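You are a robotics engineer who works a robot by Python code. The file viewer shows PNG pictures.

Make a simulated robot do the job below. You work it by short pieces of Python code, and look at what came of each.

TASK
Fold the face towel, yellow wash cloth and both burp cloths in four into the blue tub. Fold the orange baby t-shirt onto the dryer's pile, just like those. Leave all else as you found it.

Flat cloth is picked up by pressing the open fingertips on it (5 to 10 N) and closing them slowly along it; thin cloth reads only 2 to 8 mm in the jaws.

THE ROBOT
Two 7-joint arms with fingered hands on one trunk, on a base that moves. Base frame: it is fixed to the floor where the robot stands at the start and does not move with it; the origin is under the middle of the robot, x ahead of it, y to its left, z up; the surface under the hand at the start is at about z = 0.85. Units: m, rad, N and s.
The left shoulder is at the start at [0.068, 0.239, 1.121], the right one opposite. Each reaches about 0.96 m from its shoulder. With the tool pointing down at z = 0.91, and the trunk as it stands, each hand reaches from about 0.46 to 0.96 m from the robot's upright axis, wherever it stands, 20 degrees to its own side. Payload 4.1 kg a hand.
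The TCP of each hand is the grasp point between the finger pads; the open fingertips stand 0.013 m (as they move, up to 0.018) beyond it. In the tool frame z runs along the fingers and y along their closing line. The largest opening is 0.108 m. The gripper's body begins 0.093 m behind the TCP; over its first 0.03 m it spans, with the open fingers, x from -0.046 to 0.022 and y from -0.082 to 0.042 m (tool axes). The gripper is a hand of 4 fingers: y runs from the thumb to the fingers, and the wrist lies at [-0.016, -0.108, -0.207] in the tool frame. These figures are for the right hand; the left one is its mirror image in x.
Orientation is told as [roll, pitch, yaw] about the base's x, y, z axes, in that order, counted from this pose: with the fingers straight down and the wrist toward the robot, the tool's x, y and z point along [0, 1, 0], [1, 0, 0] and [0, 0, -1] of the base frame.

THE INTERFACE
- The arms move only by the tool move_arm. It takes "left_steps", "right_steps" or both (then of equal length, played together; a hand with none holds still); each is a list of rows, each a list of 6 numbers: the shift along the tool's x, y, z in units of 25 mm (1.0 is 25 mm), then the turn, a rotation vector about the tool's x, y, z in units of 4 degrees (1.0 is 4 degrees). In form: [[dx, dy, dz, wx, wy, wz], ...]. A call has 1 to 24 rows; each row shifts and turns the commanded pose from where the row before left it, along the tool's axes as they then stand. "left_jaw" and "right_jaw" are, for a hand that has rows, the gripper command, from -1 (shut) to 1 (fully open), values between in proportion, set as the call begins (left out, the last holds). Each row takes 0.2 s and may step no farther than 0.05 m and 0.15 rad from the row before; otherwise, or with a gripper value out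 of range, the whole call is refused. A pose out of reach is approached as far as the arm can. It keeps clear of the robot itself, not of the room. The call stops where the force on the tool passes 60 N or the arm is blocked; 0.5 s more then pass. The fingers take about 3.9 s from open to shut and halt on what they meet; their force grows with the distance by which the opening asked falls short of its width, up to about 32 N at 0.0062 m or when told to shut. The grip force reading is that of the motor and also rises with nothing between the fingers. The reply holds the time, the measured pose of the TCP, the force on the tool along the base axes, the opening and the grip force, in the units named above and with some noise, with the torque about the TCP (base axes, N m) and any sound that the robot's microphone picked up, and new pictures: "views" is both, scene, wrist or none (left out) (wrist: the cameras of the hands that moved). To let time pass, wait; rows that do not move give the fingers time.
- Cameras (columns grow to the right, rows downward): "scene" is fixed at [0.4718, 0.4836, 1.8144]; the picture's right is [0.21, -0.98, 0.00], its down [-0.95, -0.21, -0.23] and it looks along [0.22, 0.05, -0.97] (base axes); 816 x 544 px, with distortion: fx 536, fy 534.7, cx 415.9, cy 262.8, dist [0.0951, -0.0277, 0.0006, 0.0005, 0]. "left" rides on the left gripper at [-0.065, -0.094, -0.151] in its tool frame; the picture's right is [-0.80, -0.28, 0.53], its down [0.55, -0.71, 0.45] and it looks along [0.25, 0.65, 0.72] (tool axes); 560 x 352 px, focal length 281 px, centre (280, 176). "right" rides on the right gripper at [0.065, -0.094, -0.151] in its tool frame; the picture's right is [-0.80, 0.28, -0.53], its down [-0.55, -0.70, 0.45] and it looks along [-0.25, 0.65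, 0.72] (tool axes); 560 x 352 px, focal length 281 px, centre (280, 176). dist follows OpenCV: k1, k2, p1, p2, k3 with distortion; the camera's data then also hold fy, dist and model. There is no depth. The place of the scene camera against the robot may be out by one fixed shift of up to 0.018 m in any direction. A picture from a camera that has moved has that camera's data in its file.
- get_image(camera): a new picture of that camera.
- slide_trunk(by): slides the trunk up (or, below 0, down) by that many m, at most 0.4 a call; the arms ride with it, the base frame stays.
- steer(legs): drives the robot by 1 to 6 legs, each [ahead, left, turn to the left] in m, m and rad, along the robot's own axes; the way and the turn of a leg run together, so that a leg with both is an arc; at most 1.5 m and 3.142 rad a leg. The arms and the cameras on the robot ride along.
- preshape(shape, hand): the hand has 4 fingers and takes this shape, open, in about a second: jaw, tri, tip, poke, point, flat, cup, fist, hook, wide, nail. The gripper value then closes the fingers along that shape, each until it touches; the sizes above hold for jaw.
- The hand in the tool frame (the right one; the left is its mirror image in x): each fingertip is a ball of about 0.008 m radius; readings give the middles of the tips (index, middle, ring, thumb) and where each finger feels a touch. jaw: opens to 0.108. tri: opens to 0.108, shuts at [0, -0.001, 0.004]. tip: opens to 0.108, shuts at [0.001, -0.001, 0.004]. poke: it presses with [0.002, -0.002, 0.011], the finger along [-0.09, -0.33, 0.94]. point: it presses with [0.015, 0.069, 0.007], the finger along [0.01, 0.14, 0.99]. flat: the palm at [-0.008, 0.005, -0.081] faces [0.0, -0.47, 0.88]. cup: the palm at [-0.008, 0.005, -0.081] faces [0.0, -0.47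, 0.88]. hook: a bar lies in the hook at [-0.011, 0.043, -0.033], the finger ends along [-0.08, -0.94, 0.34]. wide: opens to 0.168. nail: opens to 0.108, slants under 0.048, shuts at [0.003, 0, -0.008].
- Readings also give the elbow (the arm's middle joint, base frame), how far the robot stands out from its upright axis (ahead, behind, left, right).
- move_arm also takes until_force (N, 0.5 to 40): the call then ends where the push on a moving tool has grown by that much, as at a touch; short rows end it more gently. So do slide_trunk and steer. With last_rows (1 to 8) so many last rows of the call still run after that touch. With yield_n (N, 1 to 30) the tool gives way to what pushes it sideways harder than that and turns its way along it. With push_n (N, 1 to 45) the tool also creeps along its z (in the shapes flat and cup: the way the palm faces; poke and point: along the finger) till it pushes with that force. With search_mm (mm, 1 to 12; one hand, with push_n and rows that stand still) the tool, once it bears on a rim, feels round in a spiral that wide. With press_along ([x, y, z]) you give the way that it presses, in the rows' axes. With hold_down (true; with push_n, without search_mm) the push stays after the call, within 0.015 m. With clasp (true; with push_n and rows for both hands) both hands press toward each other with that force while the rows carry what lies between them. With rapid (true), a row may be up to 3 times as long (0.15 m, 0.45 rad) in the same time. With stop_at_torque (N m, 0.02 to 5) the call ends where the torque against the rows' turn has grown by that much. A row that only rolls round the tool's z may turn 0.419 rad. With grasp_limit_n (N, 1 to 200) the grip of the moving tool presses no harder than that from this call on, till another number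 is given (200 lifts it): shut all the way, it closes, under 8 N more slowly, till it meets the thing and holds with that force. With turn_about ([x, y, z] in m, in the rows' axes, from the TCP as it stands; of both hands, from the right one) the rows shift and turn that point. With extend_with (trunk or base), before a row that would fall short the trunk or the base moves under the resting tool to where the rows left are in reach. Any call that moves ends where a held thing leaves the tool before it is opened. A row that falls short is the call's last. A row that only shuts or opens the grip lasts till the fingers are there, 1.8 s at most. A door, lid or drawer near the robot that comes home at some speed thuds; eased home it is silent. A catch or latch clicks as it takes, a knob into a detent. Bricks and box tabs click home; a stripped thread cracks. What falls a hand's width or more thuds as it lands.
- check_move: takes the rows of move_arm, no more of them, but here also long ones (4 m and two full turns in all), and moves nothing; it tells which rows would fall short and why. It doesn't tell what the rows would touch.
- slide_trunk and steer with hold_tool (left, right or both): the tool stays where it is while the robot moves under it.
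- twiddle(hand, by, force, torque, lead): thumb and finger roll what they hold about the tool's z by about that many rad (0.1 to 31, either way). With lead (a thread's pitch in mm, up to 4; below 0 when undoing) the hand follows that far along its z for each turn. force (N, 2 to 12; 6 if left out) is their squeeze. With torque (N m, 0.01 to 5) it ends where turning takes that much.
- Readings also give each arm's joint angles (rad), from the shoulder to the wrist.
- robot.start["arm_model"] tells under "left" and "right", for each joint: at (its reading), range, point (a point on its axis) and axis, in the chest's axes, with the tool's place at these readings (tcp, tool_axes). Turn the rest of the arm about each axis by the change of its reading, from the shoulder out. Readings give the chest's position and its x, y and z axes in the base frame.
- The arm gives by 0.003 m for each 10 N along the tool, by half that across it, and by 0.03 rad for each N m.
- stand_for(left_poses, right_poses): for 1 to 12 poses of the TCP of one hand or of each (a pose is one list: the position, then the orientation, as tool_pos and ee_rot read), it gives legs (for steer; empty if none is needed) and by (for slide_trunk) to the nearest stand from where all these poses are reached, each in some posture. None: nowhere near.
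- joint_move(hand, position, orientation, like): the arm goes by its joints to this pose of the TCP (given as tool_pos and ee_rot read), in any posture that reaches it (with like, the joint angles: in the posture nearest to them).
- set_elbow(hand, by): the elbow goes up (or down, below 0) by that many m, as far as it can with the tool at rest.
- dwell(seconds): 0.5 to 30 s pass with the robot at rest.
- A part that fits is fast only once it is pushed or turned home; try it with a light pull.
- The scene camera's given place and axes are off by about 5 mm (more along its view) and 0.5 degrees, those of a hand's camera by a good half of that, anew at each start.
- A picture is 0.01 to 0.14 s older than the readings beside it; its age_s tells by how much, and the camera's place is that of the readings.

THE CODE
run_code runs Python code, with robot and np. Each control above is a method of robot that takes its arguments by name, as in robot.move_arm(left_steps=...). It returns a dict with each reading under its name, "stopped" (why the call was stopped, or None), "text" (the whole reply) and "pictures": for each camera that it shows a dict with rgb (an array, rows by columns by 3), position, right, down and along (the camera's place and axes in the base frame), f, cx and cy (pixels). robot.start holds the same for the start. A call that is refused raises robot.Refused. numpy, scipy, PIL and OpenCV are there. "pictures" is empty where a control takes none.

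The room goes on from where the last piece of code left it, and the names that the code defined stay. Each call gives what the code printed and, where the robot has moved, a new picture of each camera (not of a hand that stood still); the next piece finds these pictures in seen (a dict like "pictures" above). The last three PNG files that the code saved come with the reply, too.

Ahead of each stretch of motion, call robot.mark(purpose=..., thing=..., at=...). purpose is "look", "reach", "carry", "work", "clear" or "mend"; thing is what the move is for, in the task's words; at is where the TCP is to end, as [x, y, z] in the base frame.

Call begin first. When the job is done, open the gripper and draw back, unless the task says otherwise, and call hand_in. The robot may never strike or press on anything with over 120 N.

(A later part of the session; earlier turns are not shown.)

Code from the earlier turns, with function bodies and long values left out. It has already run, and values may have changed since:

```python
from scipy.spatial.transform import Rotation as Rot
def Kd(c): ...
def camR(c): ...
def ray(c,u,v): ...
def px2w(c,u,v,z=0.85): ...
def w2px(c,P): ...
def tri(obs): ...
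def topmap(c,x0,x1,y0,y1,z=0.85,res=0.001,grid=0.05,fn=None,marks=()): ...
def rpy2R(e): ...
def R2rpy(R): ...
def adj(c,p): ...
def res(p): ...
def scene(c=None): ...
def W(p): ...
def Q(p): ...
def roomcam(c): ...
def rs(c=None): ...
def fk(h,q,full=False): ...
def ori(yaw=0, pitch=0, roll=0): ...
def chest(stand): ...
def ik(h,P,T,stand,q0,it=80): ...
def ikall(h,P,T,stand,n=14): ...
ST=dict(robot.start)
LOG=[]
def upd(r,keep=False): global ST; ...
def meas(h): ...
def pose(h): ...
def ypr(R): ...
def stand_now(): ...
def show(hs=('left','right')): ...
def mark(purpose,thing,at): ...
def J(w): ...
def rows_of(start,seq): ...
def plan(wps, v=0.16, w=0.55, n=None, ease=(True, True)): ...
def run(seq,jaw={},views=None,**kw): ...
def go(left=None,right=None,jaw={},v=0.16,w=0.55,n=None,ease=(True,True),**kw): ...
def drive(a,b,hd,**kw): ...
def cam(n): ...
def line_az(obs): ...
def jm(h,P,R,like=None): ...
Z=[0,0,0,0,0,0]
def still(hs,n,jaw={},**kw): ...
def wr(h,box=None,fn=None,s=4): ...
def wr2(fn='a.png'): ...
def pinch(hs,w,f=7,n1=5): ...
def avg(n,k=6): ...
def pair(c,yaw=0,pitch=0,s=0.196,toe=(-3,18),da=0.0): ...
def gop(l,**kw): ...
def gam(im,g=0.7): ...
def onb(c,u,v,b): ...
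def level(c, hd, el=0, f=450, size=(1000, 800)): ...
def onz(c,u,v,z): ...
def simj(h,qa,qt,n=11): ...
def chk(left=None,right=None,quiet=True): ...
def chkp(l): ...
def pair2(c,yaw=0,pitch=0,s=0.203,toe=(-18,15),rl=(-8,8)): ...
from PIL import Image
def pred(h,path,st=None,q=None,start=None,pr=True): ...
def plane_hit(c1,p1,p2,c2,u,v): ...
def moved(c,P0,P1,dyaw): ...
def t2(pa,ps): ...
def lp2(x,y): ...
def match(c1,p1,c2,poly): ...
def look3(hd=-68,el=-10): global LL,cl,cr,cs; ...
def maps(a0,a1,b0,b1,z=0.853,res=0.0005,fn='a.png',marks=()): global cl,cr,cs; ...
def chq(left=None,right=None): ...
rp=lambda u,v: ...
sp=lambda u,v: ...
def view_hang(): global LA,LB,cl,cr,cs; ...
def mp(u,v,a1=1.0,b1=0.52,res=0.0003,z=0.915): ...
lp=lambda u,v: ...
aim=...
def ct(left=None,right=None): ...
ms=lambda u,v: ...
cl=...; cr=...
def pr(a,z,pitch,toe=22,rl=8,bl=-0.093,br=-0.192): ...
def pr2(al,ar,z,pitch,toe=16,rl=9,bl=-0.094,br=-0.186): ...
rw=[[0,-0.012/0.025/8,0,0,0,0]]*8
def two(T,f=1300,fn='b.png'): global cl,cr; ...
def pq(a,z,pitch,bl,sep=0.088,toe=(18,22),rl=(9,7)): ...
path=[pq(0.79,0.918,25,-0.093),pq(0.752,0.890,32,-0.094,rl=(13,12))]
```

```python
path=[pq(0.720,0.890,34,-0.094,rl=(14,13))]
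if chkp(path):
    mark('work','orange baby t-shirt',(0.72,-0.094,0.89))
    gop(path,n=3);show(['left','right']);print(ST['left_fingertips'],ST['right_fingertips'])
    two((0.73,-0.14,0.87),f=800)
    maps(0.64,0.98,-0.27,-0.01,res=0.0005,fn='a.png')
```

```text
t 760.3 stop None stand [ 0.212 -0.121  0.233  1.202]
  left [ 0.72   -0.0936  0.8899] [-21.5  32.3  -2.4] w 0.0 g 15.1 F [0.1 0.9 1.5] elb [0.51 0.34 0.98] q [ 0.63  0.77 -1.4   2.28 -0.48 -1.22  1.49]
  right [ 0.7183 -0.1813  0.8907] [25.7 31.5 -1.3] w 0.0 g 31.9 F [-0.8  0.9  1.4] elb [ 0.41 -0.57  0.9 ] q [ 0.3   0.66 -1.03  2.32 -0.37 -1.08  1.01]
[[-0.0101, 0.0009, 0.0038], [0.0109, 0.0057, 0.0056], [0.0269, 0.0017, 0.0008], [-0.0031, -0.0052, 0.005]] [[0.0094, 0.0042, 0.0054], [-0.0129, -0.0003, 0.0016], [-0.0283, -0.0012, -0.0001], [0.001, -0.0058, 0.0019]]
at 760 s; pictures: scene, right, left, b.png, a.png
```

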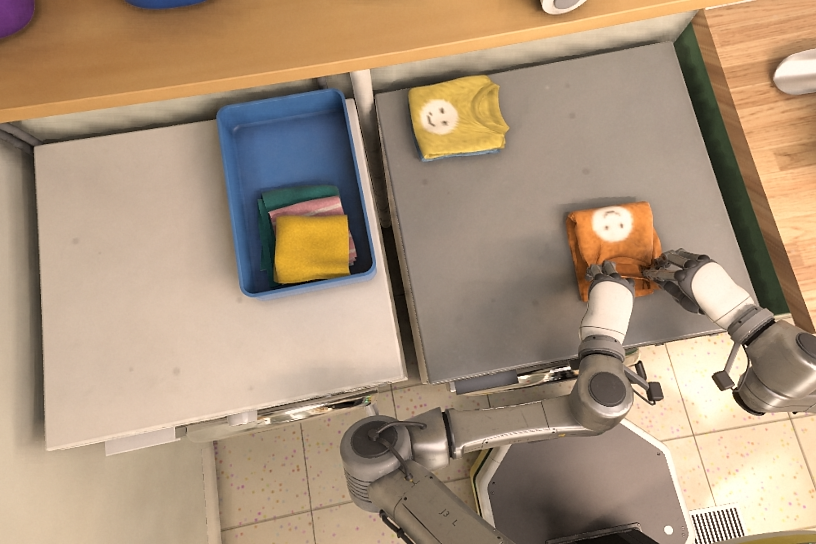

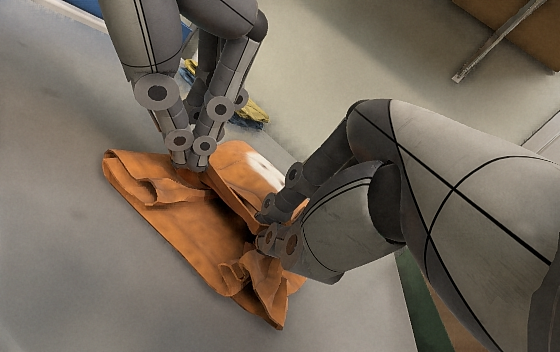

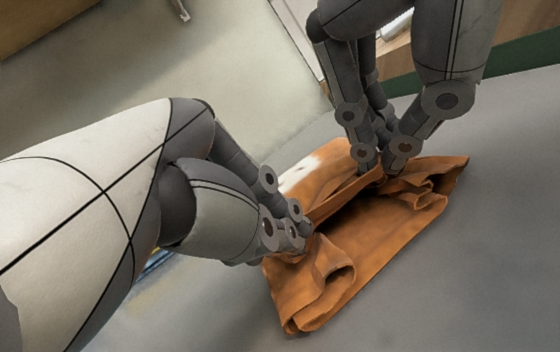

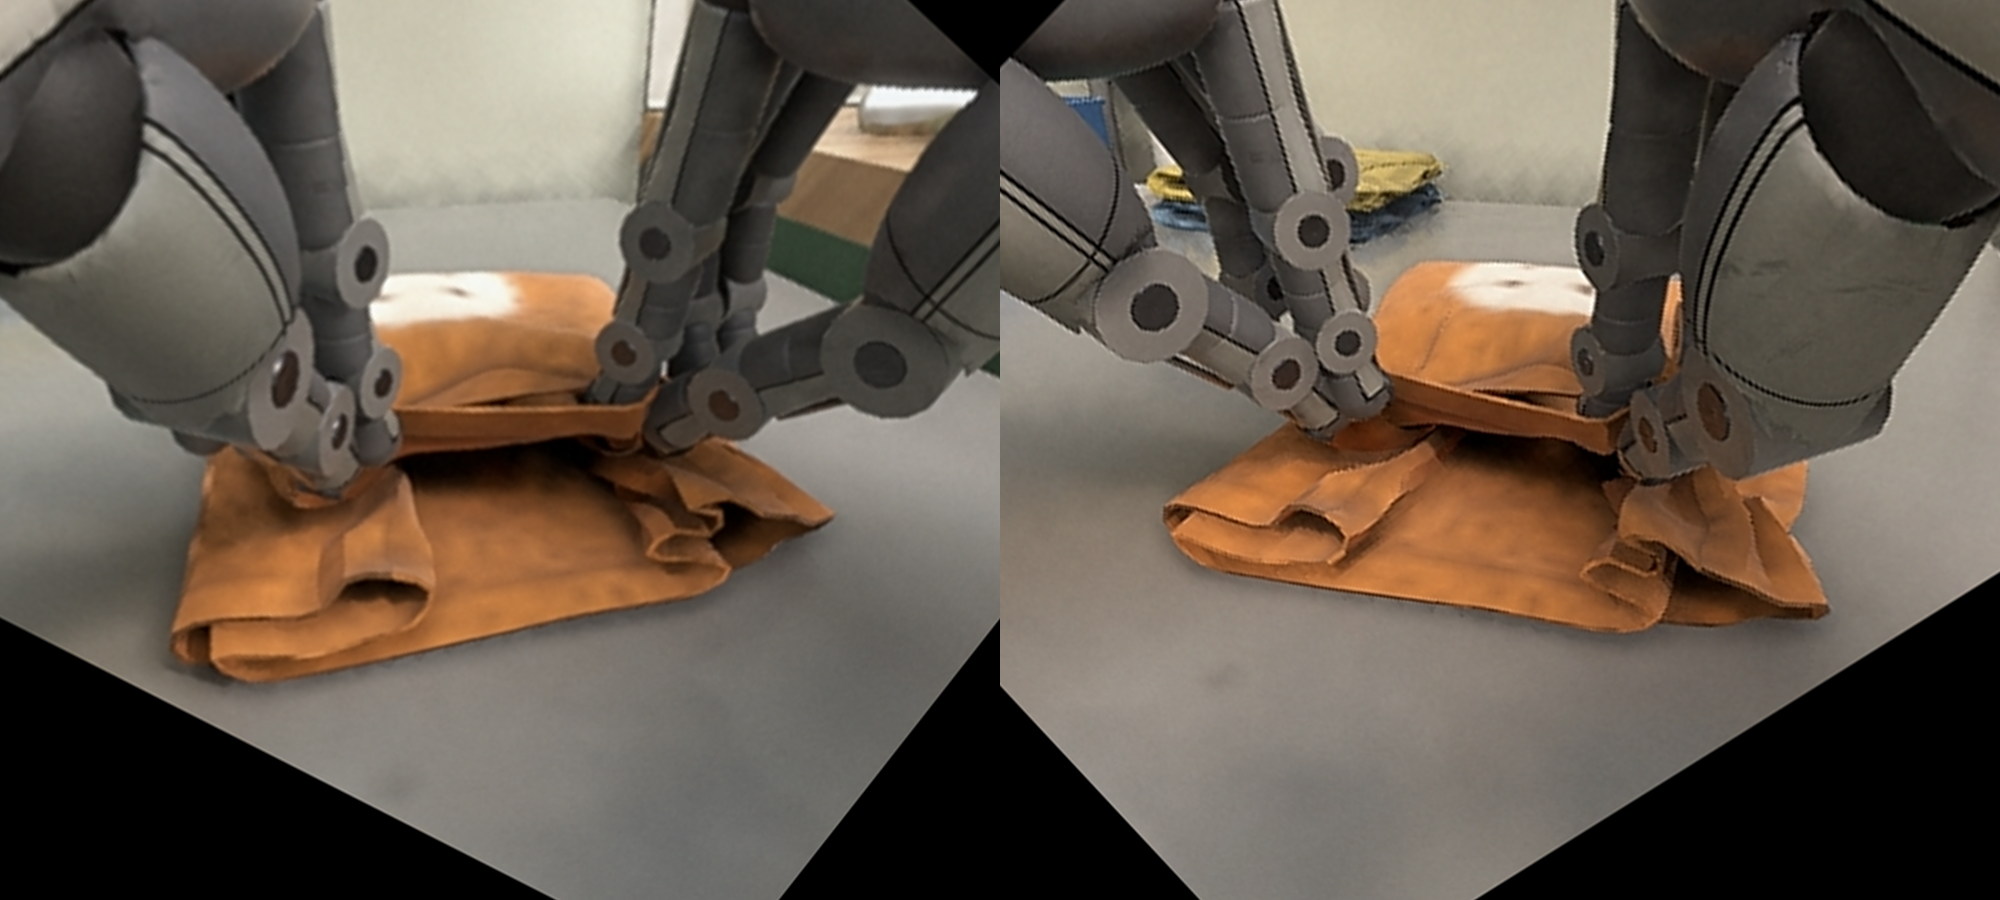

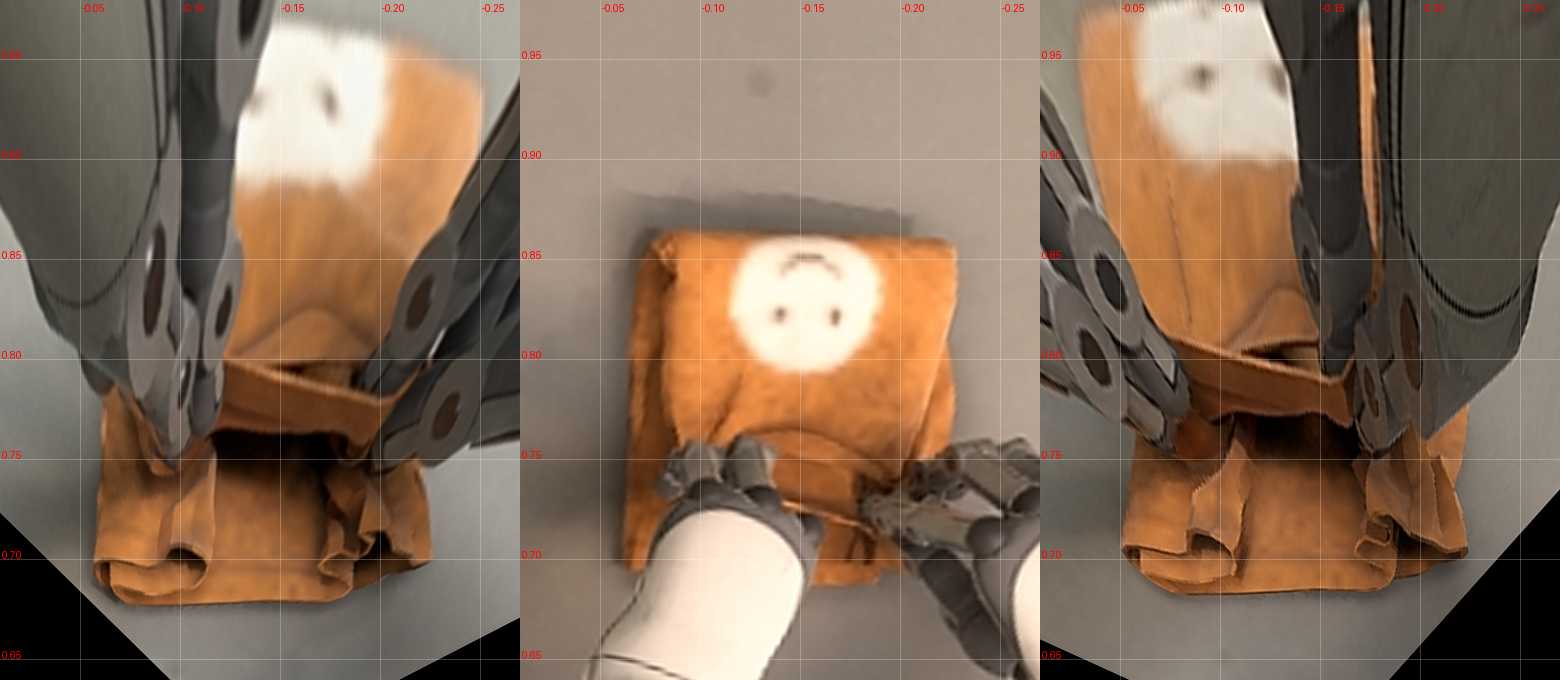

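```python
up=[pq(0.745,0.945,27,-0.094,rl=(13,12)),pq(0.79,1.005,20,-0.094,rl=(11,10)),pq(0.822,1.045,16,-0.094,rl=(10,9))]
dn=[pq(0.765,1.005,20,-0.094,rl=(11,10)),pq(0.72,0.945,26,-0.094,rl=(13,12)),pq(0.69,0.892,30,-0.094,rl=(13,12)),pq(0.655,0.89,28,-0.094,rl=(13,12))]
print(chkp(up+dn))
if chkp(up):
    mark('mend','orange baby t-shirt',(0.822,-0.094,1.045))
    gop(up,v=0.09);show(['left','right']);print(ST['left_fingertips'],ST['right_fingertips'])
    two((0.80,-0.14,0.90),f=700)
    maps(0.64,0.98,-0.27,-0.01,res=0.0005,fn='a.png')
```

```text
True
t 763.2 stop None stand [ 0.212 -0.121  0.233  1.202]
  left [ 0.8223 -0.0944  1.045 ] [-18.7  15.   -5. ] w 0.0 g 14.9 F [0.9 1.4 0.4] elb [0.62 0.31 1.14] q [ 1.13  0.84 -1.11  2.27  0.54 -1.34  1.35]
  right [ 0.82   -0.1821  1.0454] [23.  14.9  3. ] w 0.0 g 32.1 F [-2.2 -1.4 -0.5] elb [ 0.59 -0.55  1.04] q [ 0.87  0.7  -0.76  2.28  0.55 -1.49  0.98]
[[-0.0101, 0.0009, 0.0038], [0.0109, 0.0057, 0.0056], [0.0269, 0.0017, 0.0008], [-0.0031, -0.0052, 0.005]] [[0.0097, 0.0055, 0.0055], [-0.0129, -0.0003, 0.0016], [-0.0283, -0.0012, -0.0001], [0.0019, -0.0062, 0.0024]]
at 763 s; pictures: scene, right, left, b.png, a.png
```

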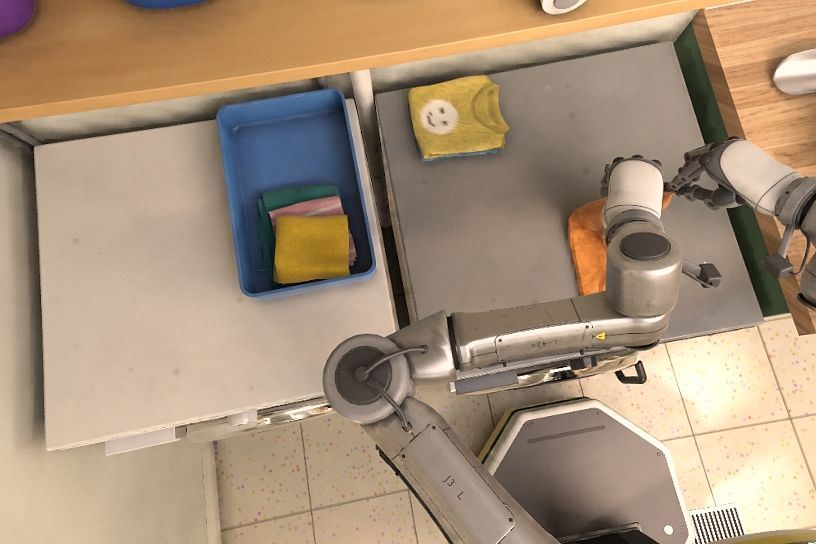

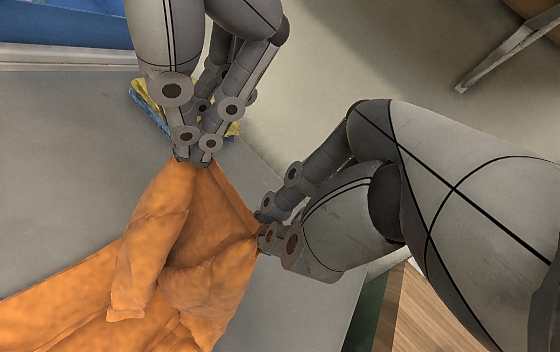

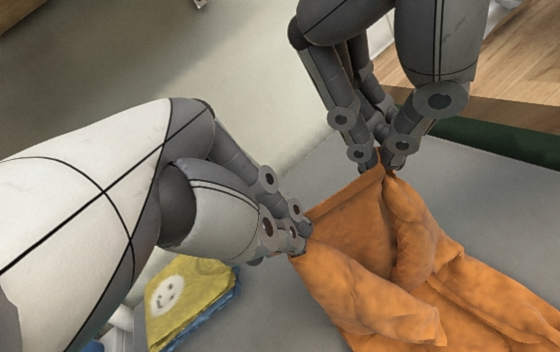

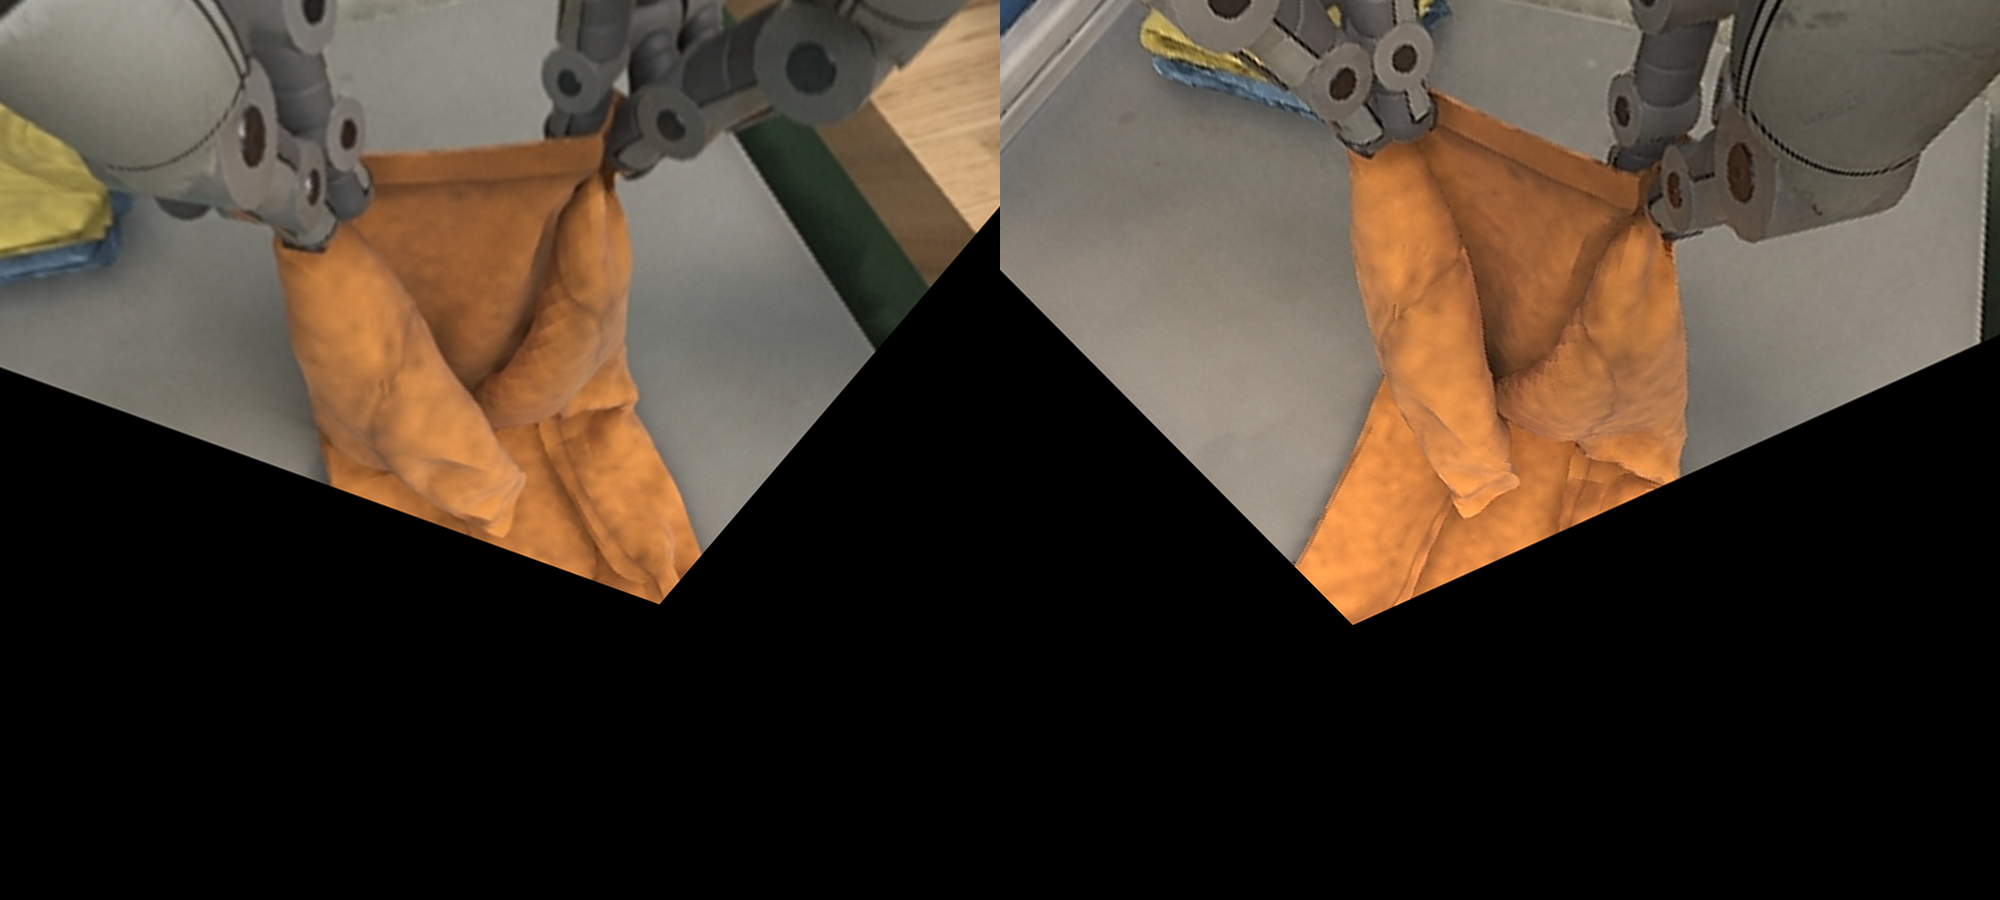

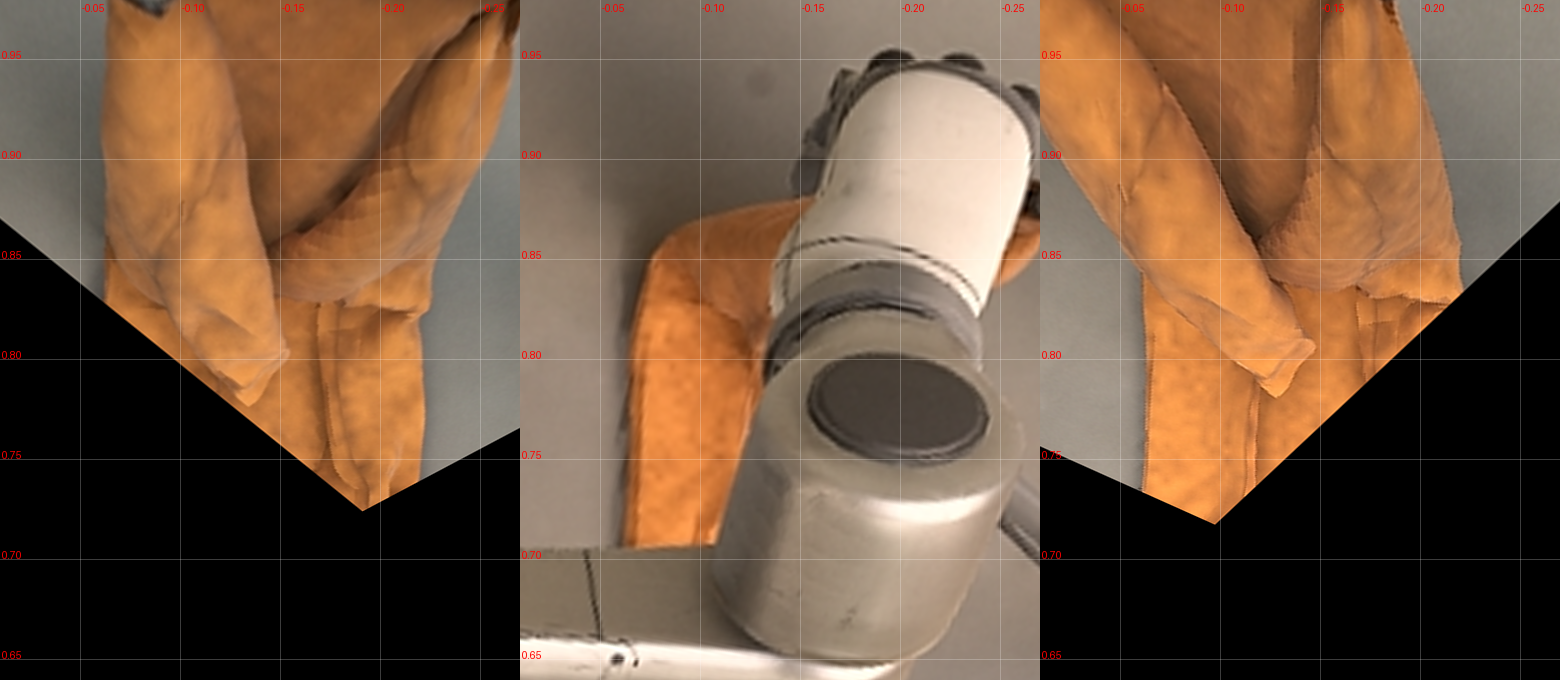

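```python
dn=[pq(0.768,1.008,20,-0.095,rl=(11,10)),pq(0.722,0.950,26,-0.095,rl=(13,12)),pq(0.698,0.895,31,-0.095,rl=(13,12))]
if chkp(dn):
    mark('work','orange baby t-shirt',(0.698,-0.095,0.895))
    gop(dn,v=0.10);show(['left','right']);print(ST['left_fingertips'],ST['right_fingertips'])
    two((0.71,-0.14,0.87),f=800)
    maps(0.60,0.94,-0.27,-0.01,res=0.0005,fn='a.png')
```

```text
t 766.0 stop None stand [ 0.212 -0.121  0.233  1.203]
  left [ 0.6984 -0.0944  0.8941] [-20.9  29.2  -2.2] w 0.0 g 14.3 F [1.9 1.7 1.2] elb [0.52 0.33 0.98] q [ 0.67  0.76 -1.45  2.35 -0.42 -1.33  1.49]
  right [ 0.6954 -0.1833  0.8945] [25.2 28.  -0.8] w 0.0 g 31.7 F [-1.7 -1.   0.9] elb [ 0.42 -0.57  0.91] q [ 0.32  0.68 -1.08  2.4  -0.33 -1.19  1.02]
[[-0.0088, 0.0015, 0.0041], [0.0094, 0.0063, 0.0046], [0.0269, 0.0017, 0.0008], [-0.0031, -0.0052, 0.005]] [[0.0097, 0.0055, 0.0055], [-0.0129, -0.0003, 0.0016], [-0.0283, -0.0012, -0.0001], [0.0019, -0.0062, 0.0024]]
at 766 s; pictures: scene, right, left, b.png, a.png
```

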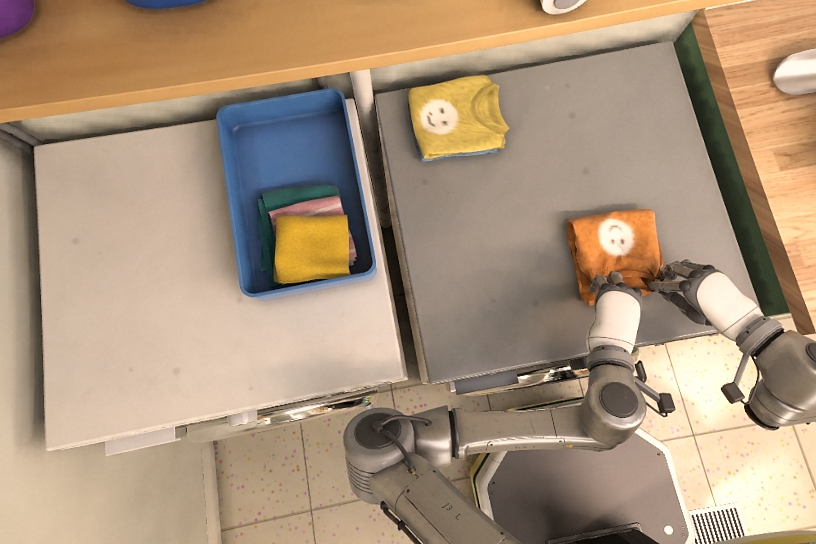

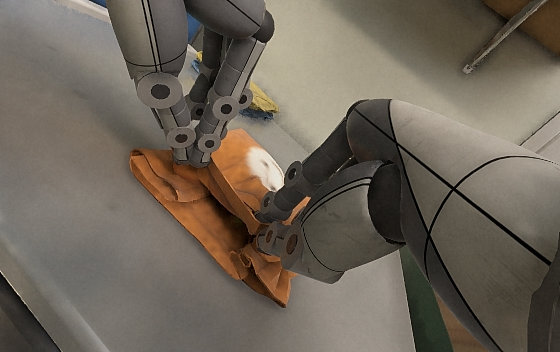

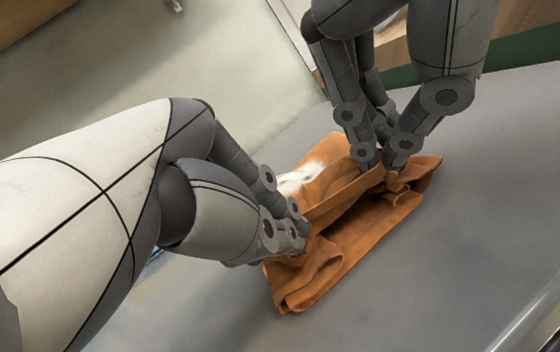

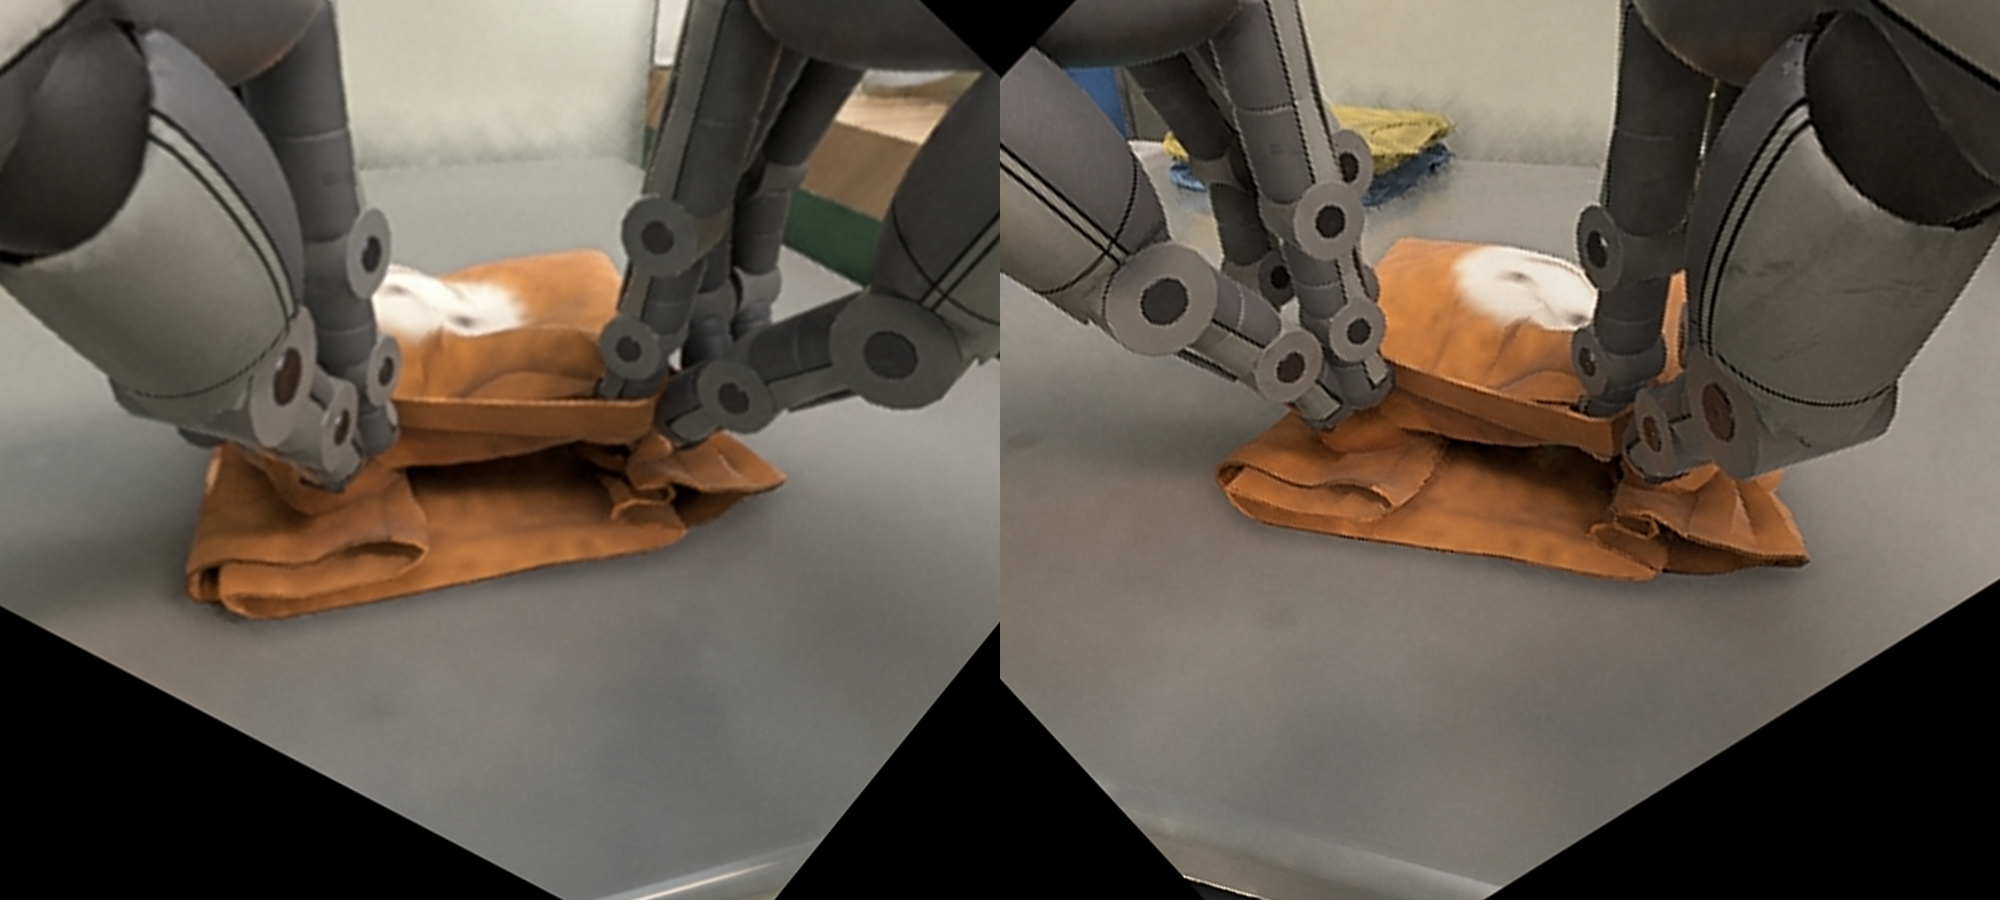

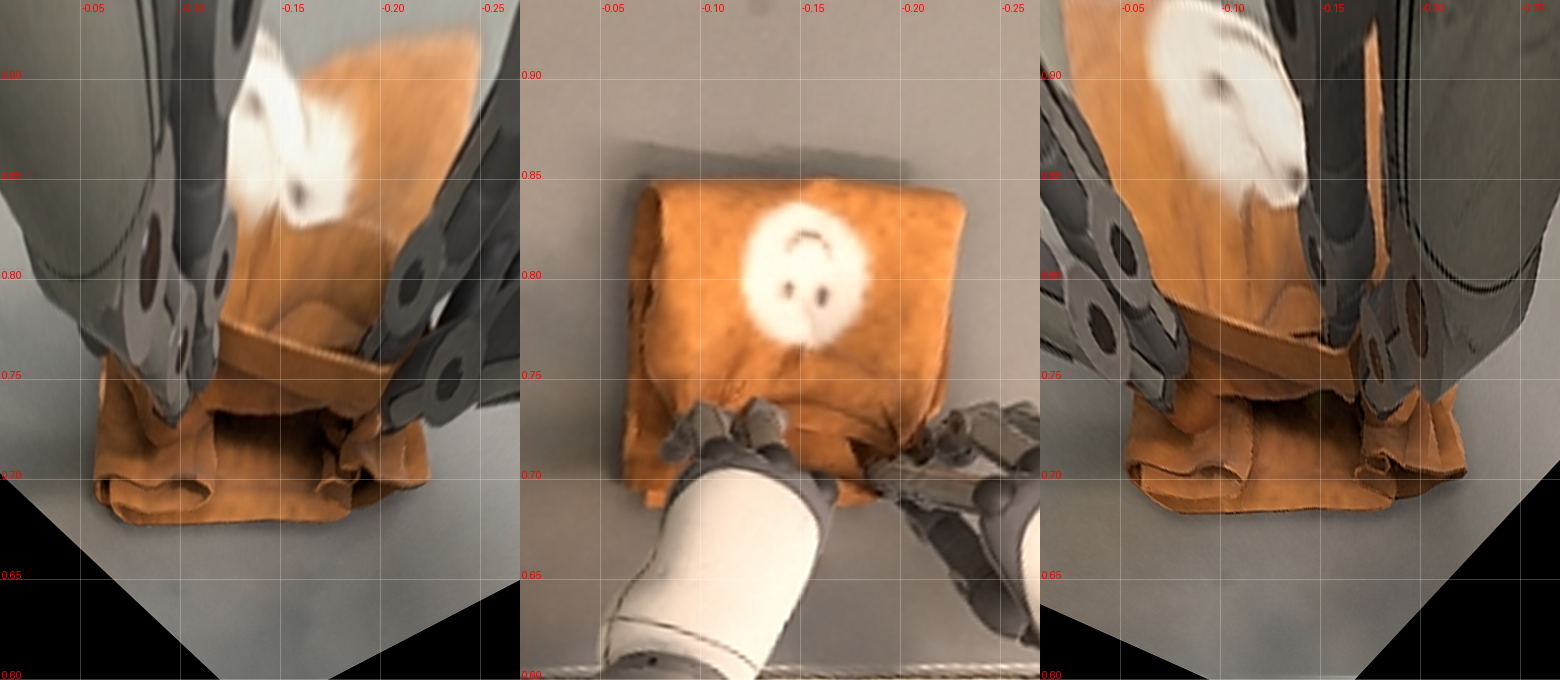

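```python
p1=[pq(0.688,0.889,31,-0.094,sep=0.090,rl=(13,12))]
p2=[pq(0.672,0.888,30,-0.093,sep=0.092,rl=(13,12)),pq(0.650,0.886,27,-0.092,sep=0.094,rl=(13,12)),pq(0.640,0.905,22,-0.09,sep=0.098,rl=(12,11))]
if chkp(p1+p2):
    gop(p1,n=2)
    mark('clear','orange baby t-shirt',(0.64,-0.09,0.905))
    gop(p2,jaw={'left':0.024,'right':0.024},n=13);show(['left','right']);print(ST['left_fingertips'],ST['right_fingertips'])
    two((0.70,-0.14,0.87),f=800)
    maps(0.60,0.94,-0.27,-0.01,res=0.0005,fn='a.png')
```

```text
right hand would fall short: row 4 (row 4: joint 4 at its end (1 is at the shoulder); short by 0.015 m and 0.052 rad; the last pose is in reach with the trunk moved by 0.05 m; with extend_with the robot looks for a place from which the rows are in reach)
left fingertips at the last pose, as now bent (base frame): [[0.629, 0.156, 0.903], [0.633, 0.174, 0.902], [0.626, 0.192, 0.902], [0.623, 0.162, 0.9]]
right fingertips at the last pose, as now bent (base frame): [[0.658, 0.086, 0.902], [0.671, 0.066, 0.902], [0.681, 0.055, 0.903], [0.656, 0.072, 0.901]]
at 766 s; pictures: scene
```

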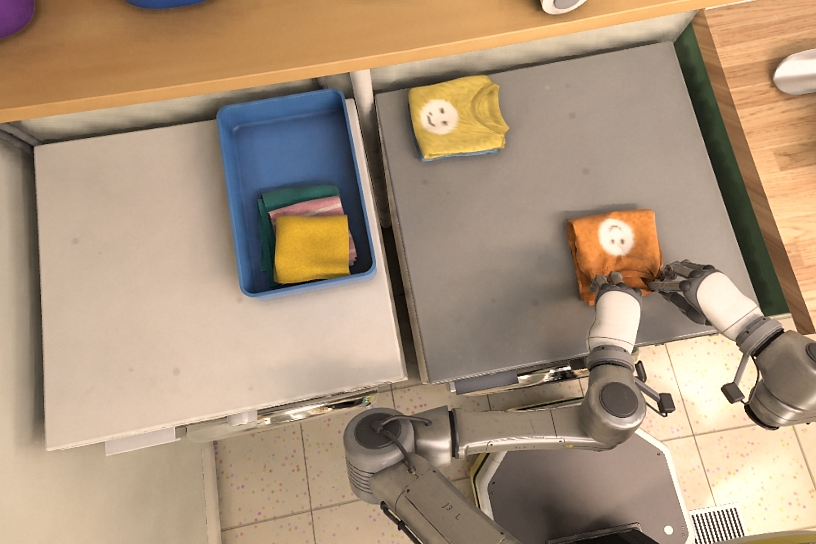

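```python
p2=[pq(0.672,0.888,30,-0.093,sep=0.092,rl=(13,12)),pq(0.652,0.886,28,-0.092,sep=0.096,rl=(13,13)),pq(0.648,0.902,27,-0.088,sep=0.108,toe=(20,26),rl=(14,16))]
if chkp(p1+p2):
    gop(p1,n=2)
    mark('clear','orange baby t-shirt',(0.648,-0.088,0.902))
    gop(p2,jaw={'left':0.024,'right':0.024},n=13);show(['left','right']);print(ST['left_fingertips'],ST['right_fingertips'])
    two((0.70,-0.14,0.87),f=800)
    maps(0.60,0.94,-0.27,-0.01,res=0.0005,fn='a.png')
```

```text
t 770.1 stop None stand [ 0.212 -0.121  0.233  1.202]
  left [ 0.6483 -0.0878  0.902 ] [-22.1  25.5  -4.2] w 0.0242 g 0.0 F [0.9 1.1 0.4] elb [0.5  0.34 0.98] q [ 0.64  0.78 -1.49  2.49 -0.4  -1.4   1.46]
  right [ 0.6462 -0.1966  0.9014] [28.7 24.2  3.4] w 0.0242 g 0.0 F [-1.6  1.2  0.4] elb [ 0.54 -0.64  1.1 ] q [ 0.91  1.03 -1.78  2.52 -0.45 -1.2   1.72]
[[-0.0095, 0.0203, 0.004], [0.0105, 0.0189, 0.0037], [0.0269, 0.0204, -0.0005], [0.0007, -0.0196, 0.0033]] [[0.0085, 0.0186, 0.0039], [-0.0109, 0.0194, 0.0042], [-0.0283, 0.0205, -0.0002], [-0.0012, -0.0208, 0.003]]
at 770 s; pictures: scene, right, left, b.png, a.png
```

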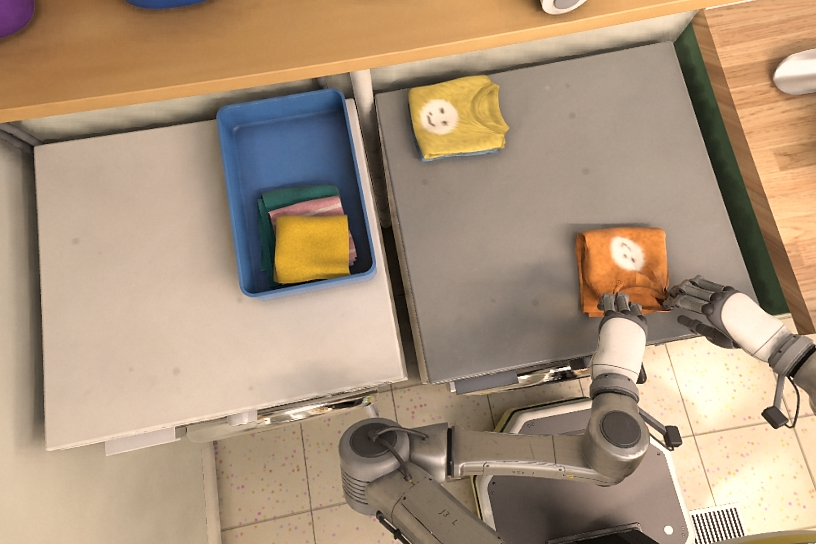

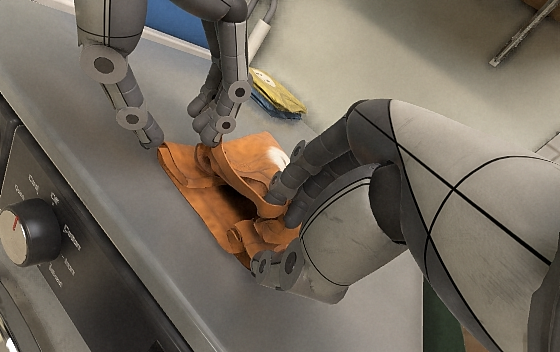

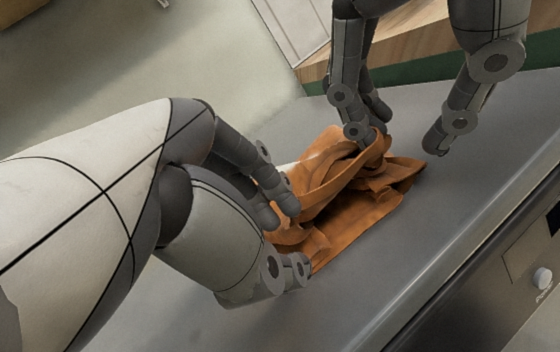

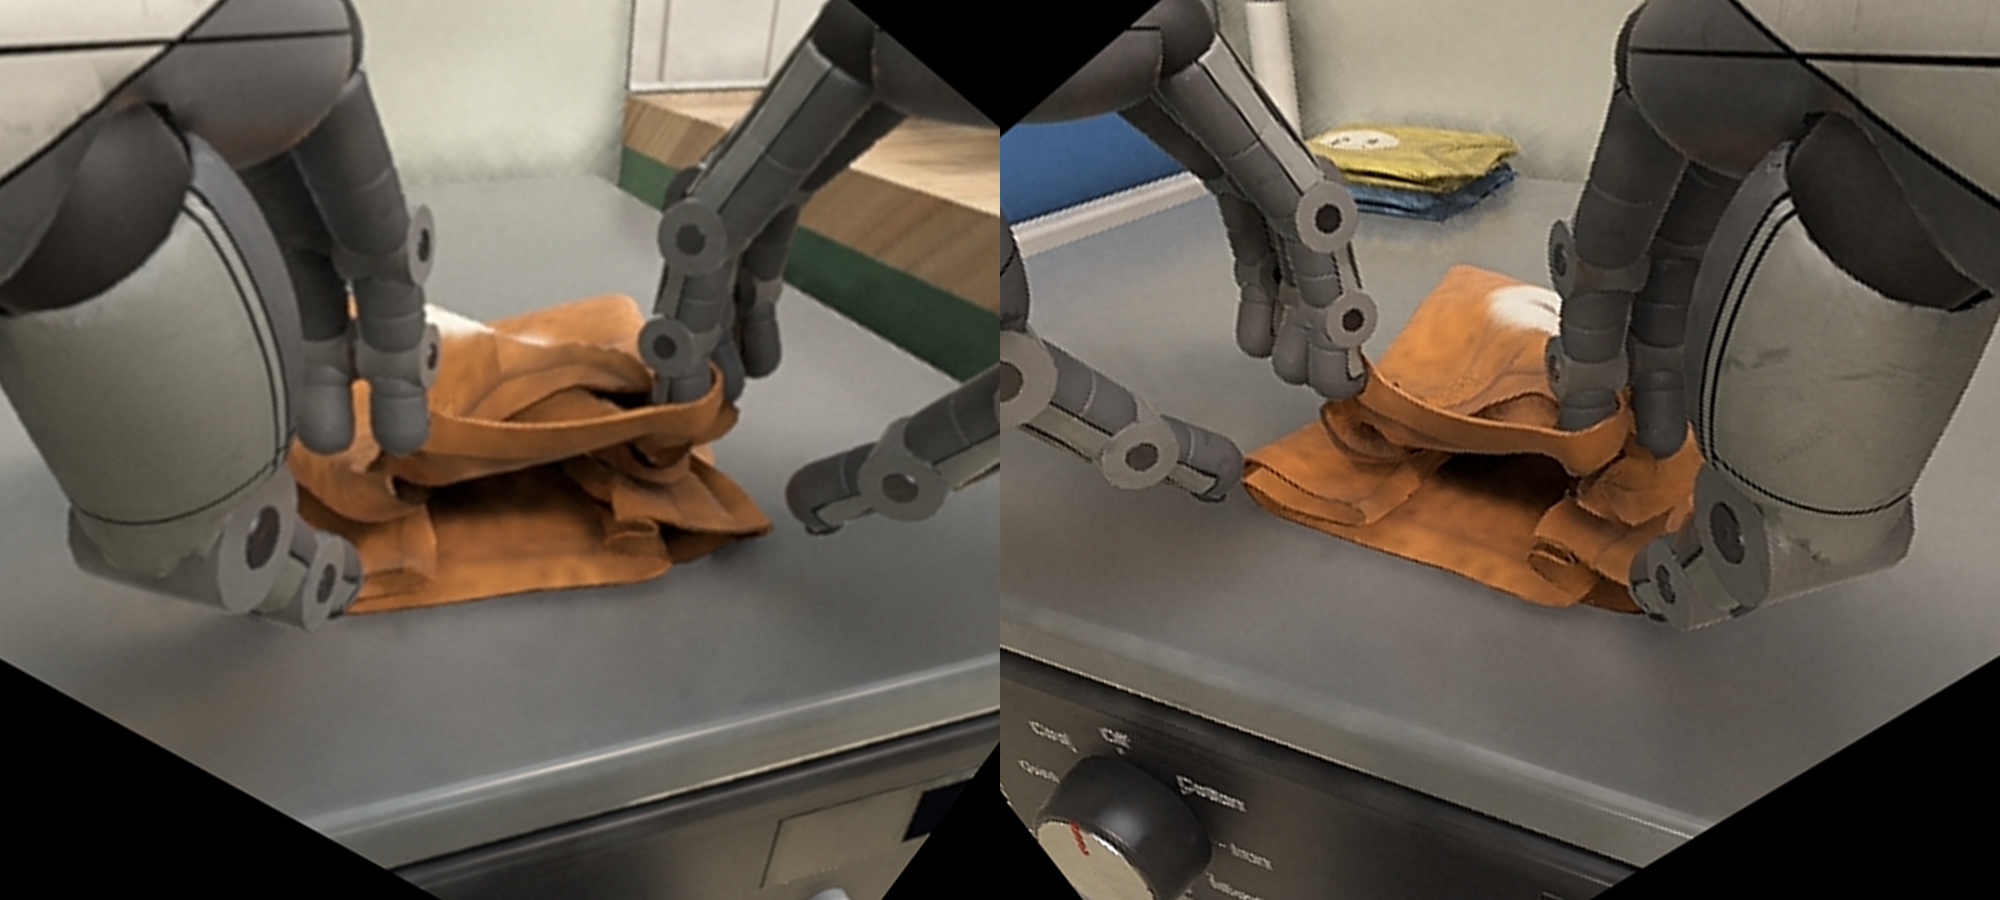

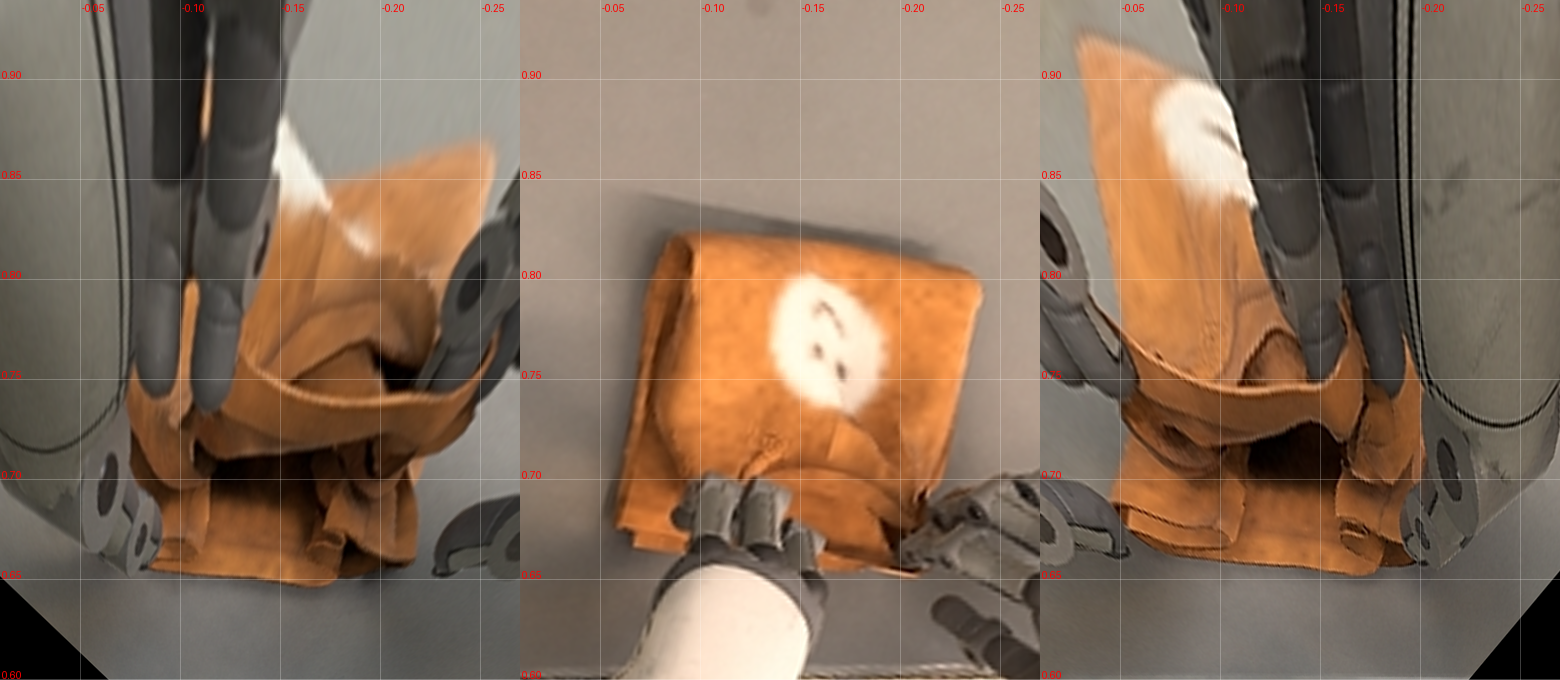

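```python
cl=avg('left',4);cr=avg('right',4)
im=Image.new('RGB',(2000,1400))
for i,c in enumerate((cl,cr)):
    for j,T in enumerate(((0.668,-0.098,0.90),(0.665,-0.185,0.90))):
        im.paste(Image.fromarray(aim(c,T,f=1800,size=(1000,700))['rgb']),(1000*j,700*i))
im.save('a.png')
print(LOG[-1])
```

```text
clock: 770.1
left_tool_pos: [0.6317, 0.1703, 0.902]
left_ee_rot: [-0.073, -0.445, 0.012]
left_ft_force: [0.4, 1.4, 0.4]
left_wrist_torque: [-0.05, 0.0, 0.03]
left_width: 0.0242
left_grip_force: 0.0
left_shape: jaw
left_fingertips: [[-0.0095, 0.0203, 0.004], [0.0105, 0.0189, 0.0037], [0.0269, 0.0204, -0.0005], [0.0007, -0.0196, 0.0033]]
left_joint angles: [0.635, 0.782, -1.491, 2.492, -0.405, -1.405, 1.456]
left_elbow: [0.333, 0.51, 0.98]
right_tool_pos: [0.6719, 0.0692, 0.9014]
right_ee_rot: [0.059, -0.422, 0.899]
right_ft_force: [-2.0, 0.5, 0.4]
right_wrist_torque: [-0.09, 0.03, 0.03]
right_width: 0.0242
right_grip_force: 0.0
right_shape: jaw
right_fingertips: [[0.0085, 0.0186, 0.0039], [-0.0109, 0.0194, 0.0042], [-0.0283, 0.0205, -0.0002], [-0.0012, -0.0208, 0.003]]
right_joint angles: [0.913, 1.026, -1.785, 2.515, -0.447, -1.201, 1.724]
right_elbow: [0.742, -0.381, 1.095]
left joints allow a turn about the tool's z of: [3.491, -1.222]
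right joints allow a turn about the tool's z of: [0.0, -4.363]
trunk travel left (down, up): [-0.709, 0.231]
robot x, y, heading: [0.2423, -0.0292, 0.402]
stands out: [0.49, 0.29, 0.53, 0.59]
chest position: [0.2454, -0.0318, 1.2023]
chest axes: [[0.9216, 0.3881, -0.003], [-0.3881, 0.9216, 0.0002], [0.0029, 0.001, 1.0]]
stops so far: 2
at 770 s; pictures: a.png
```

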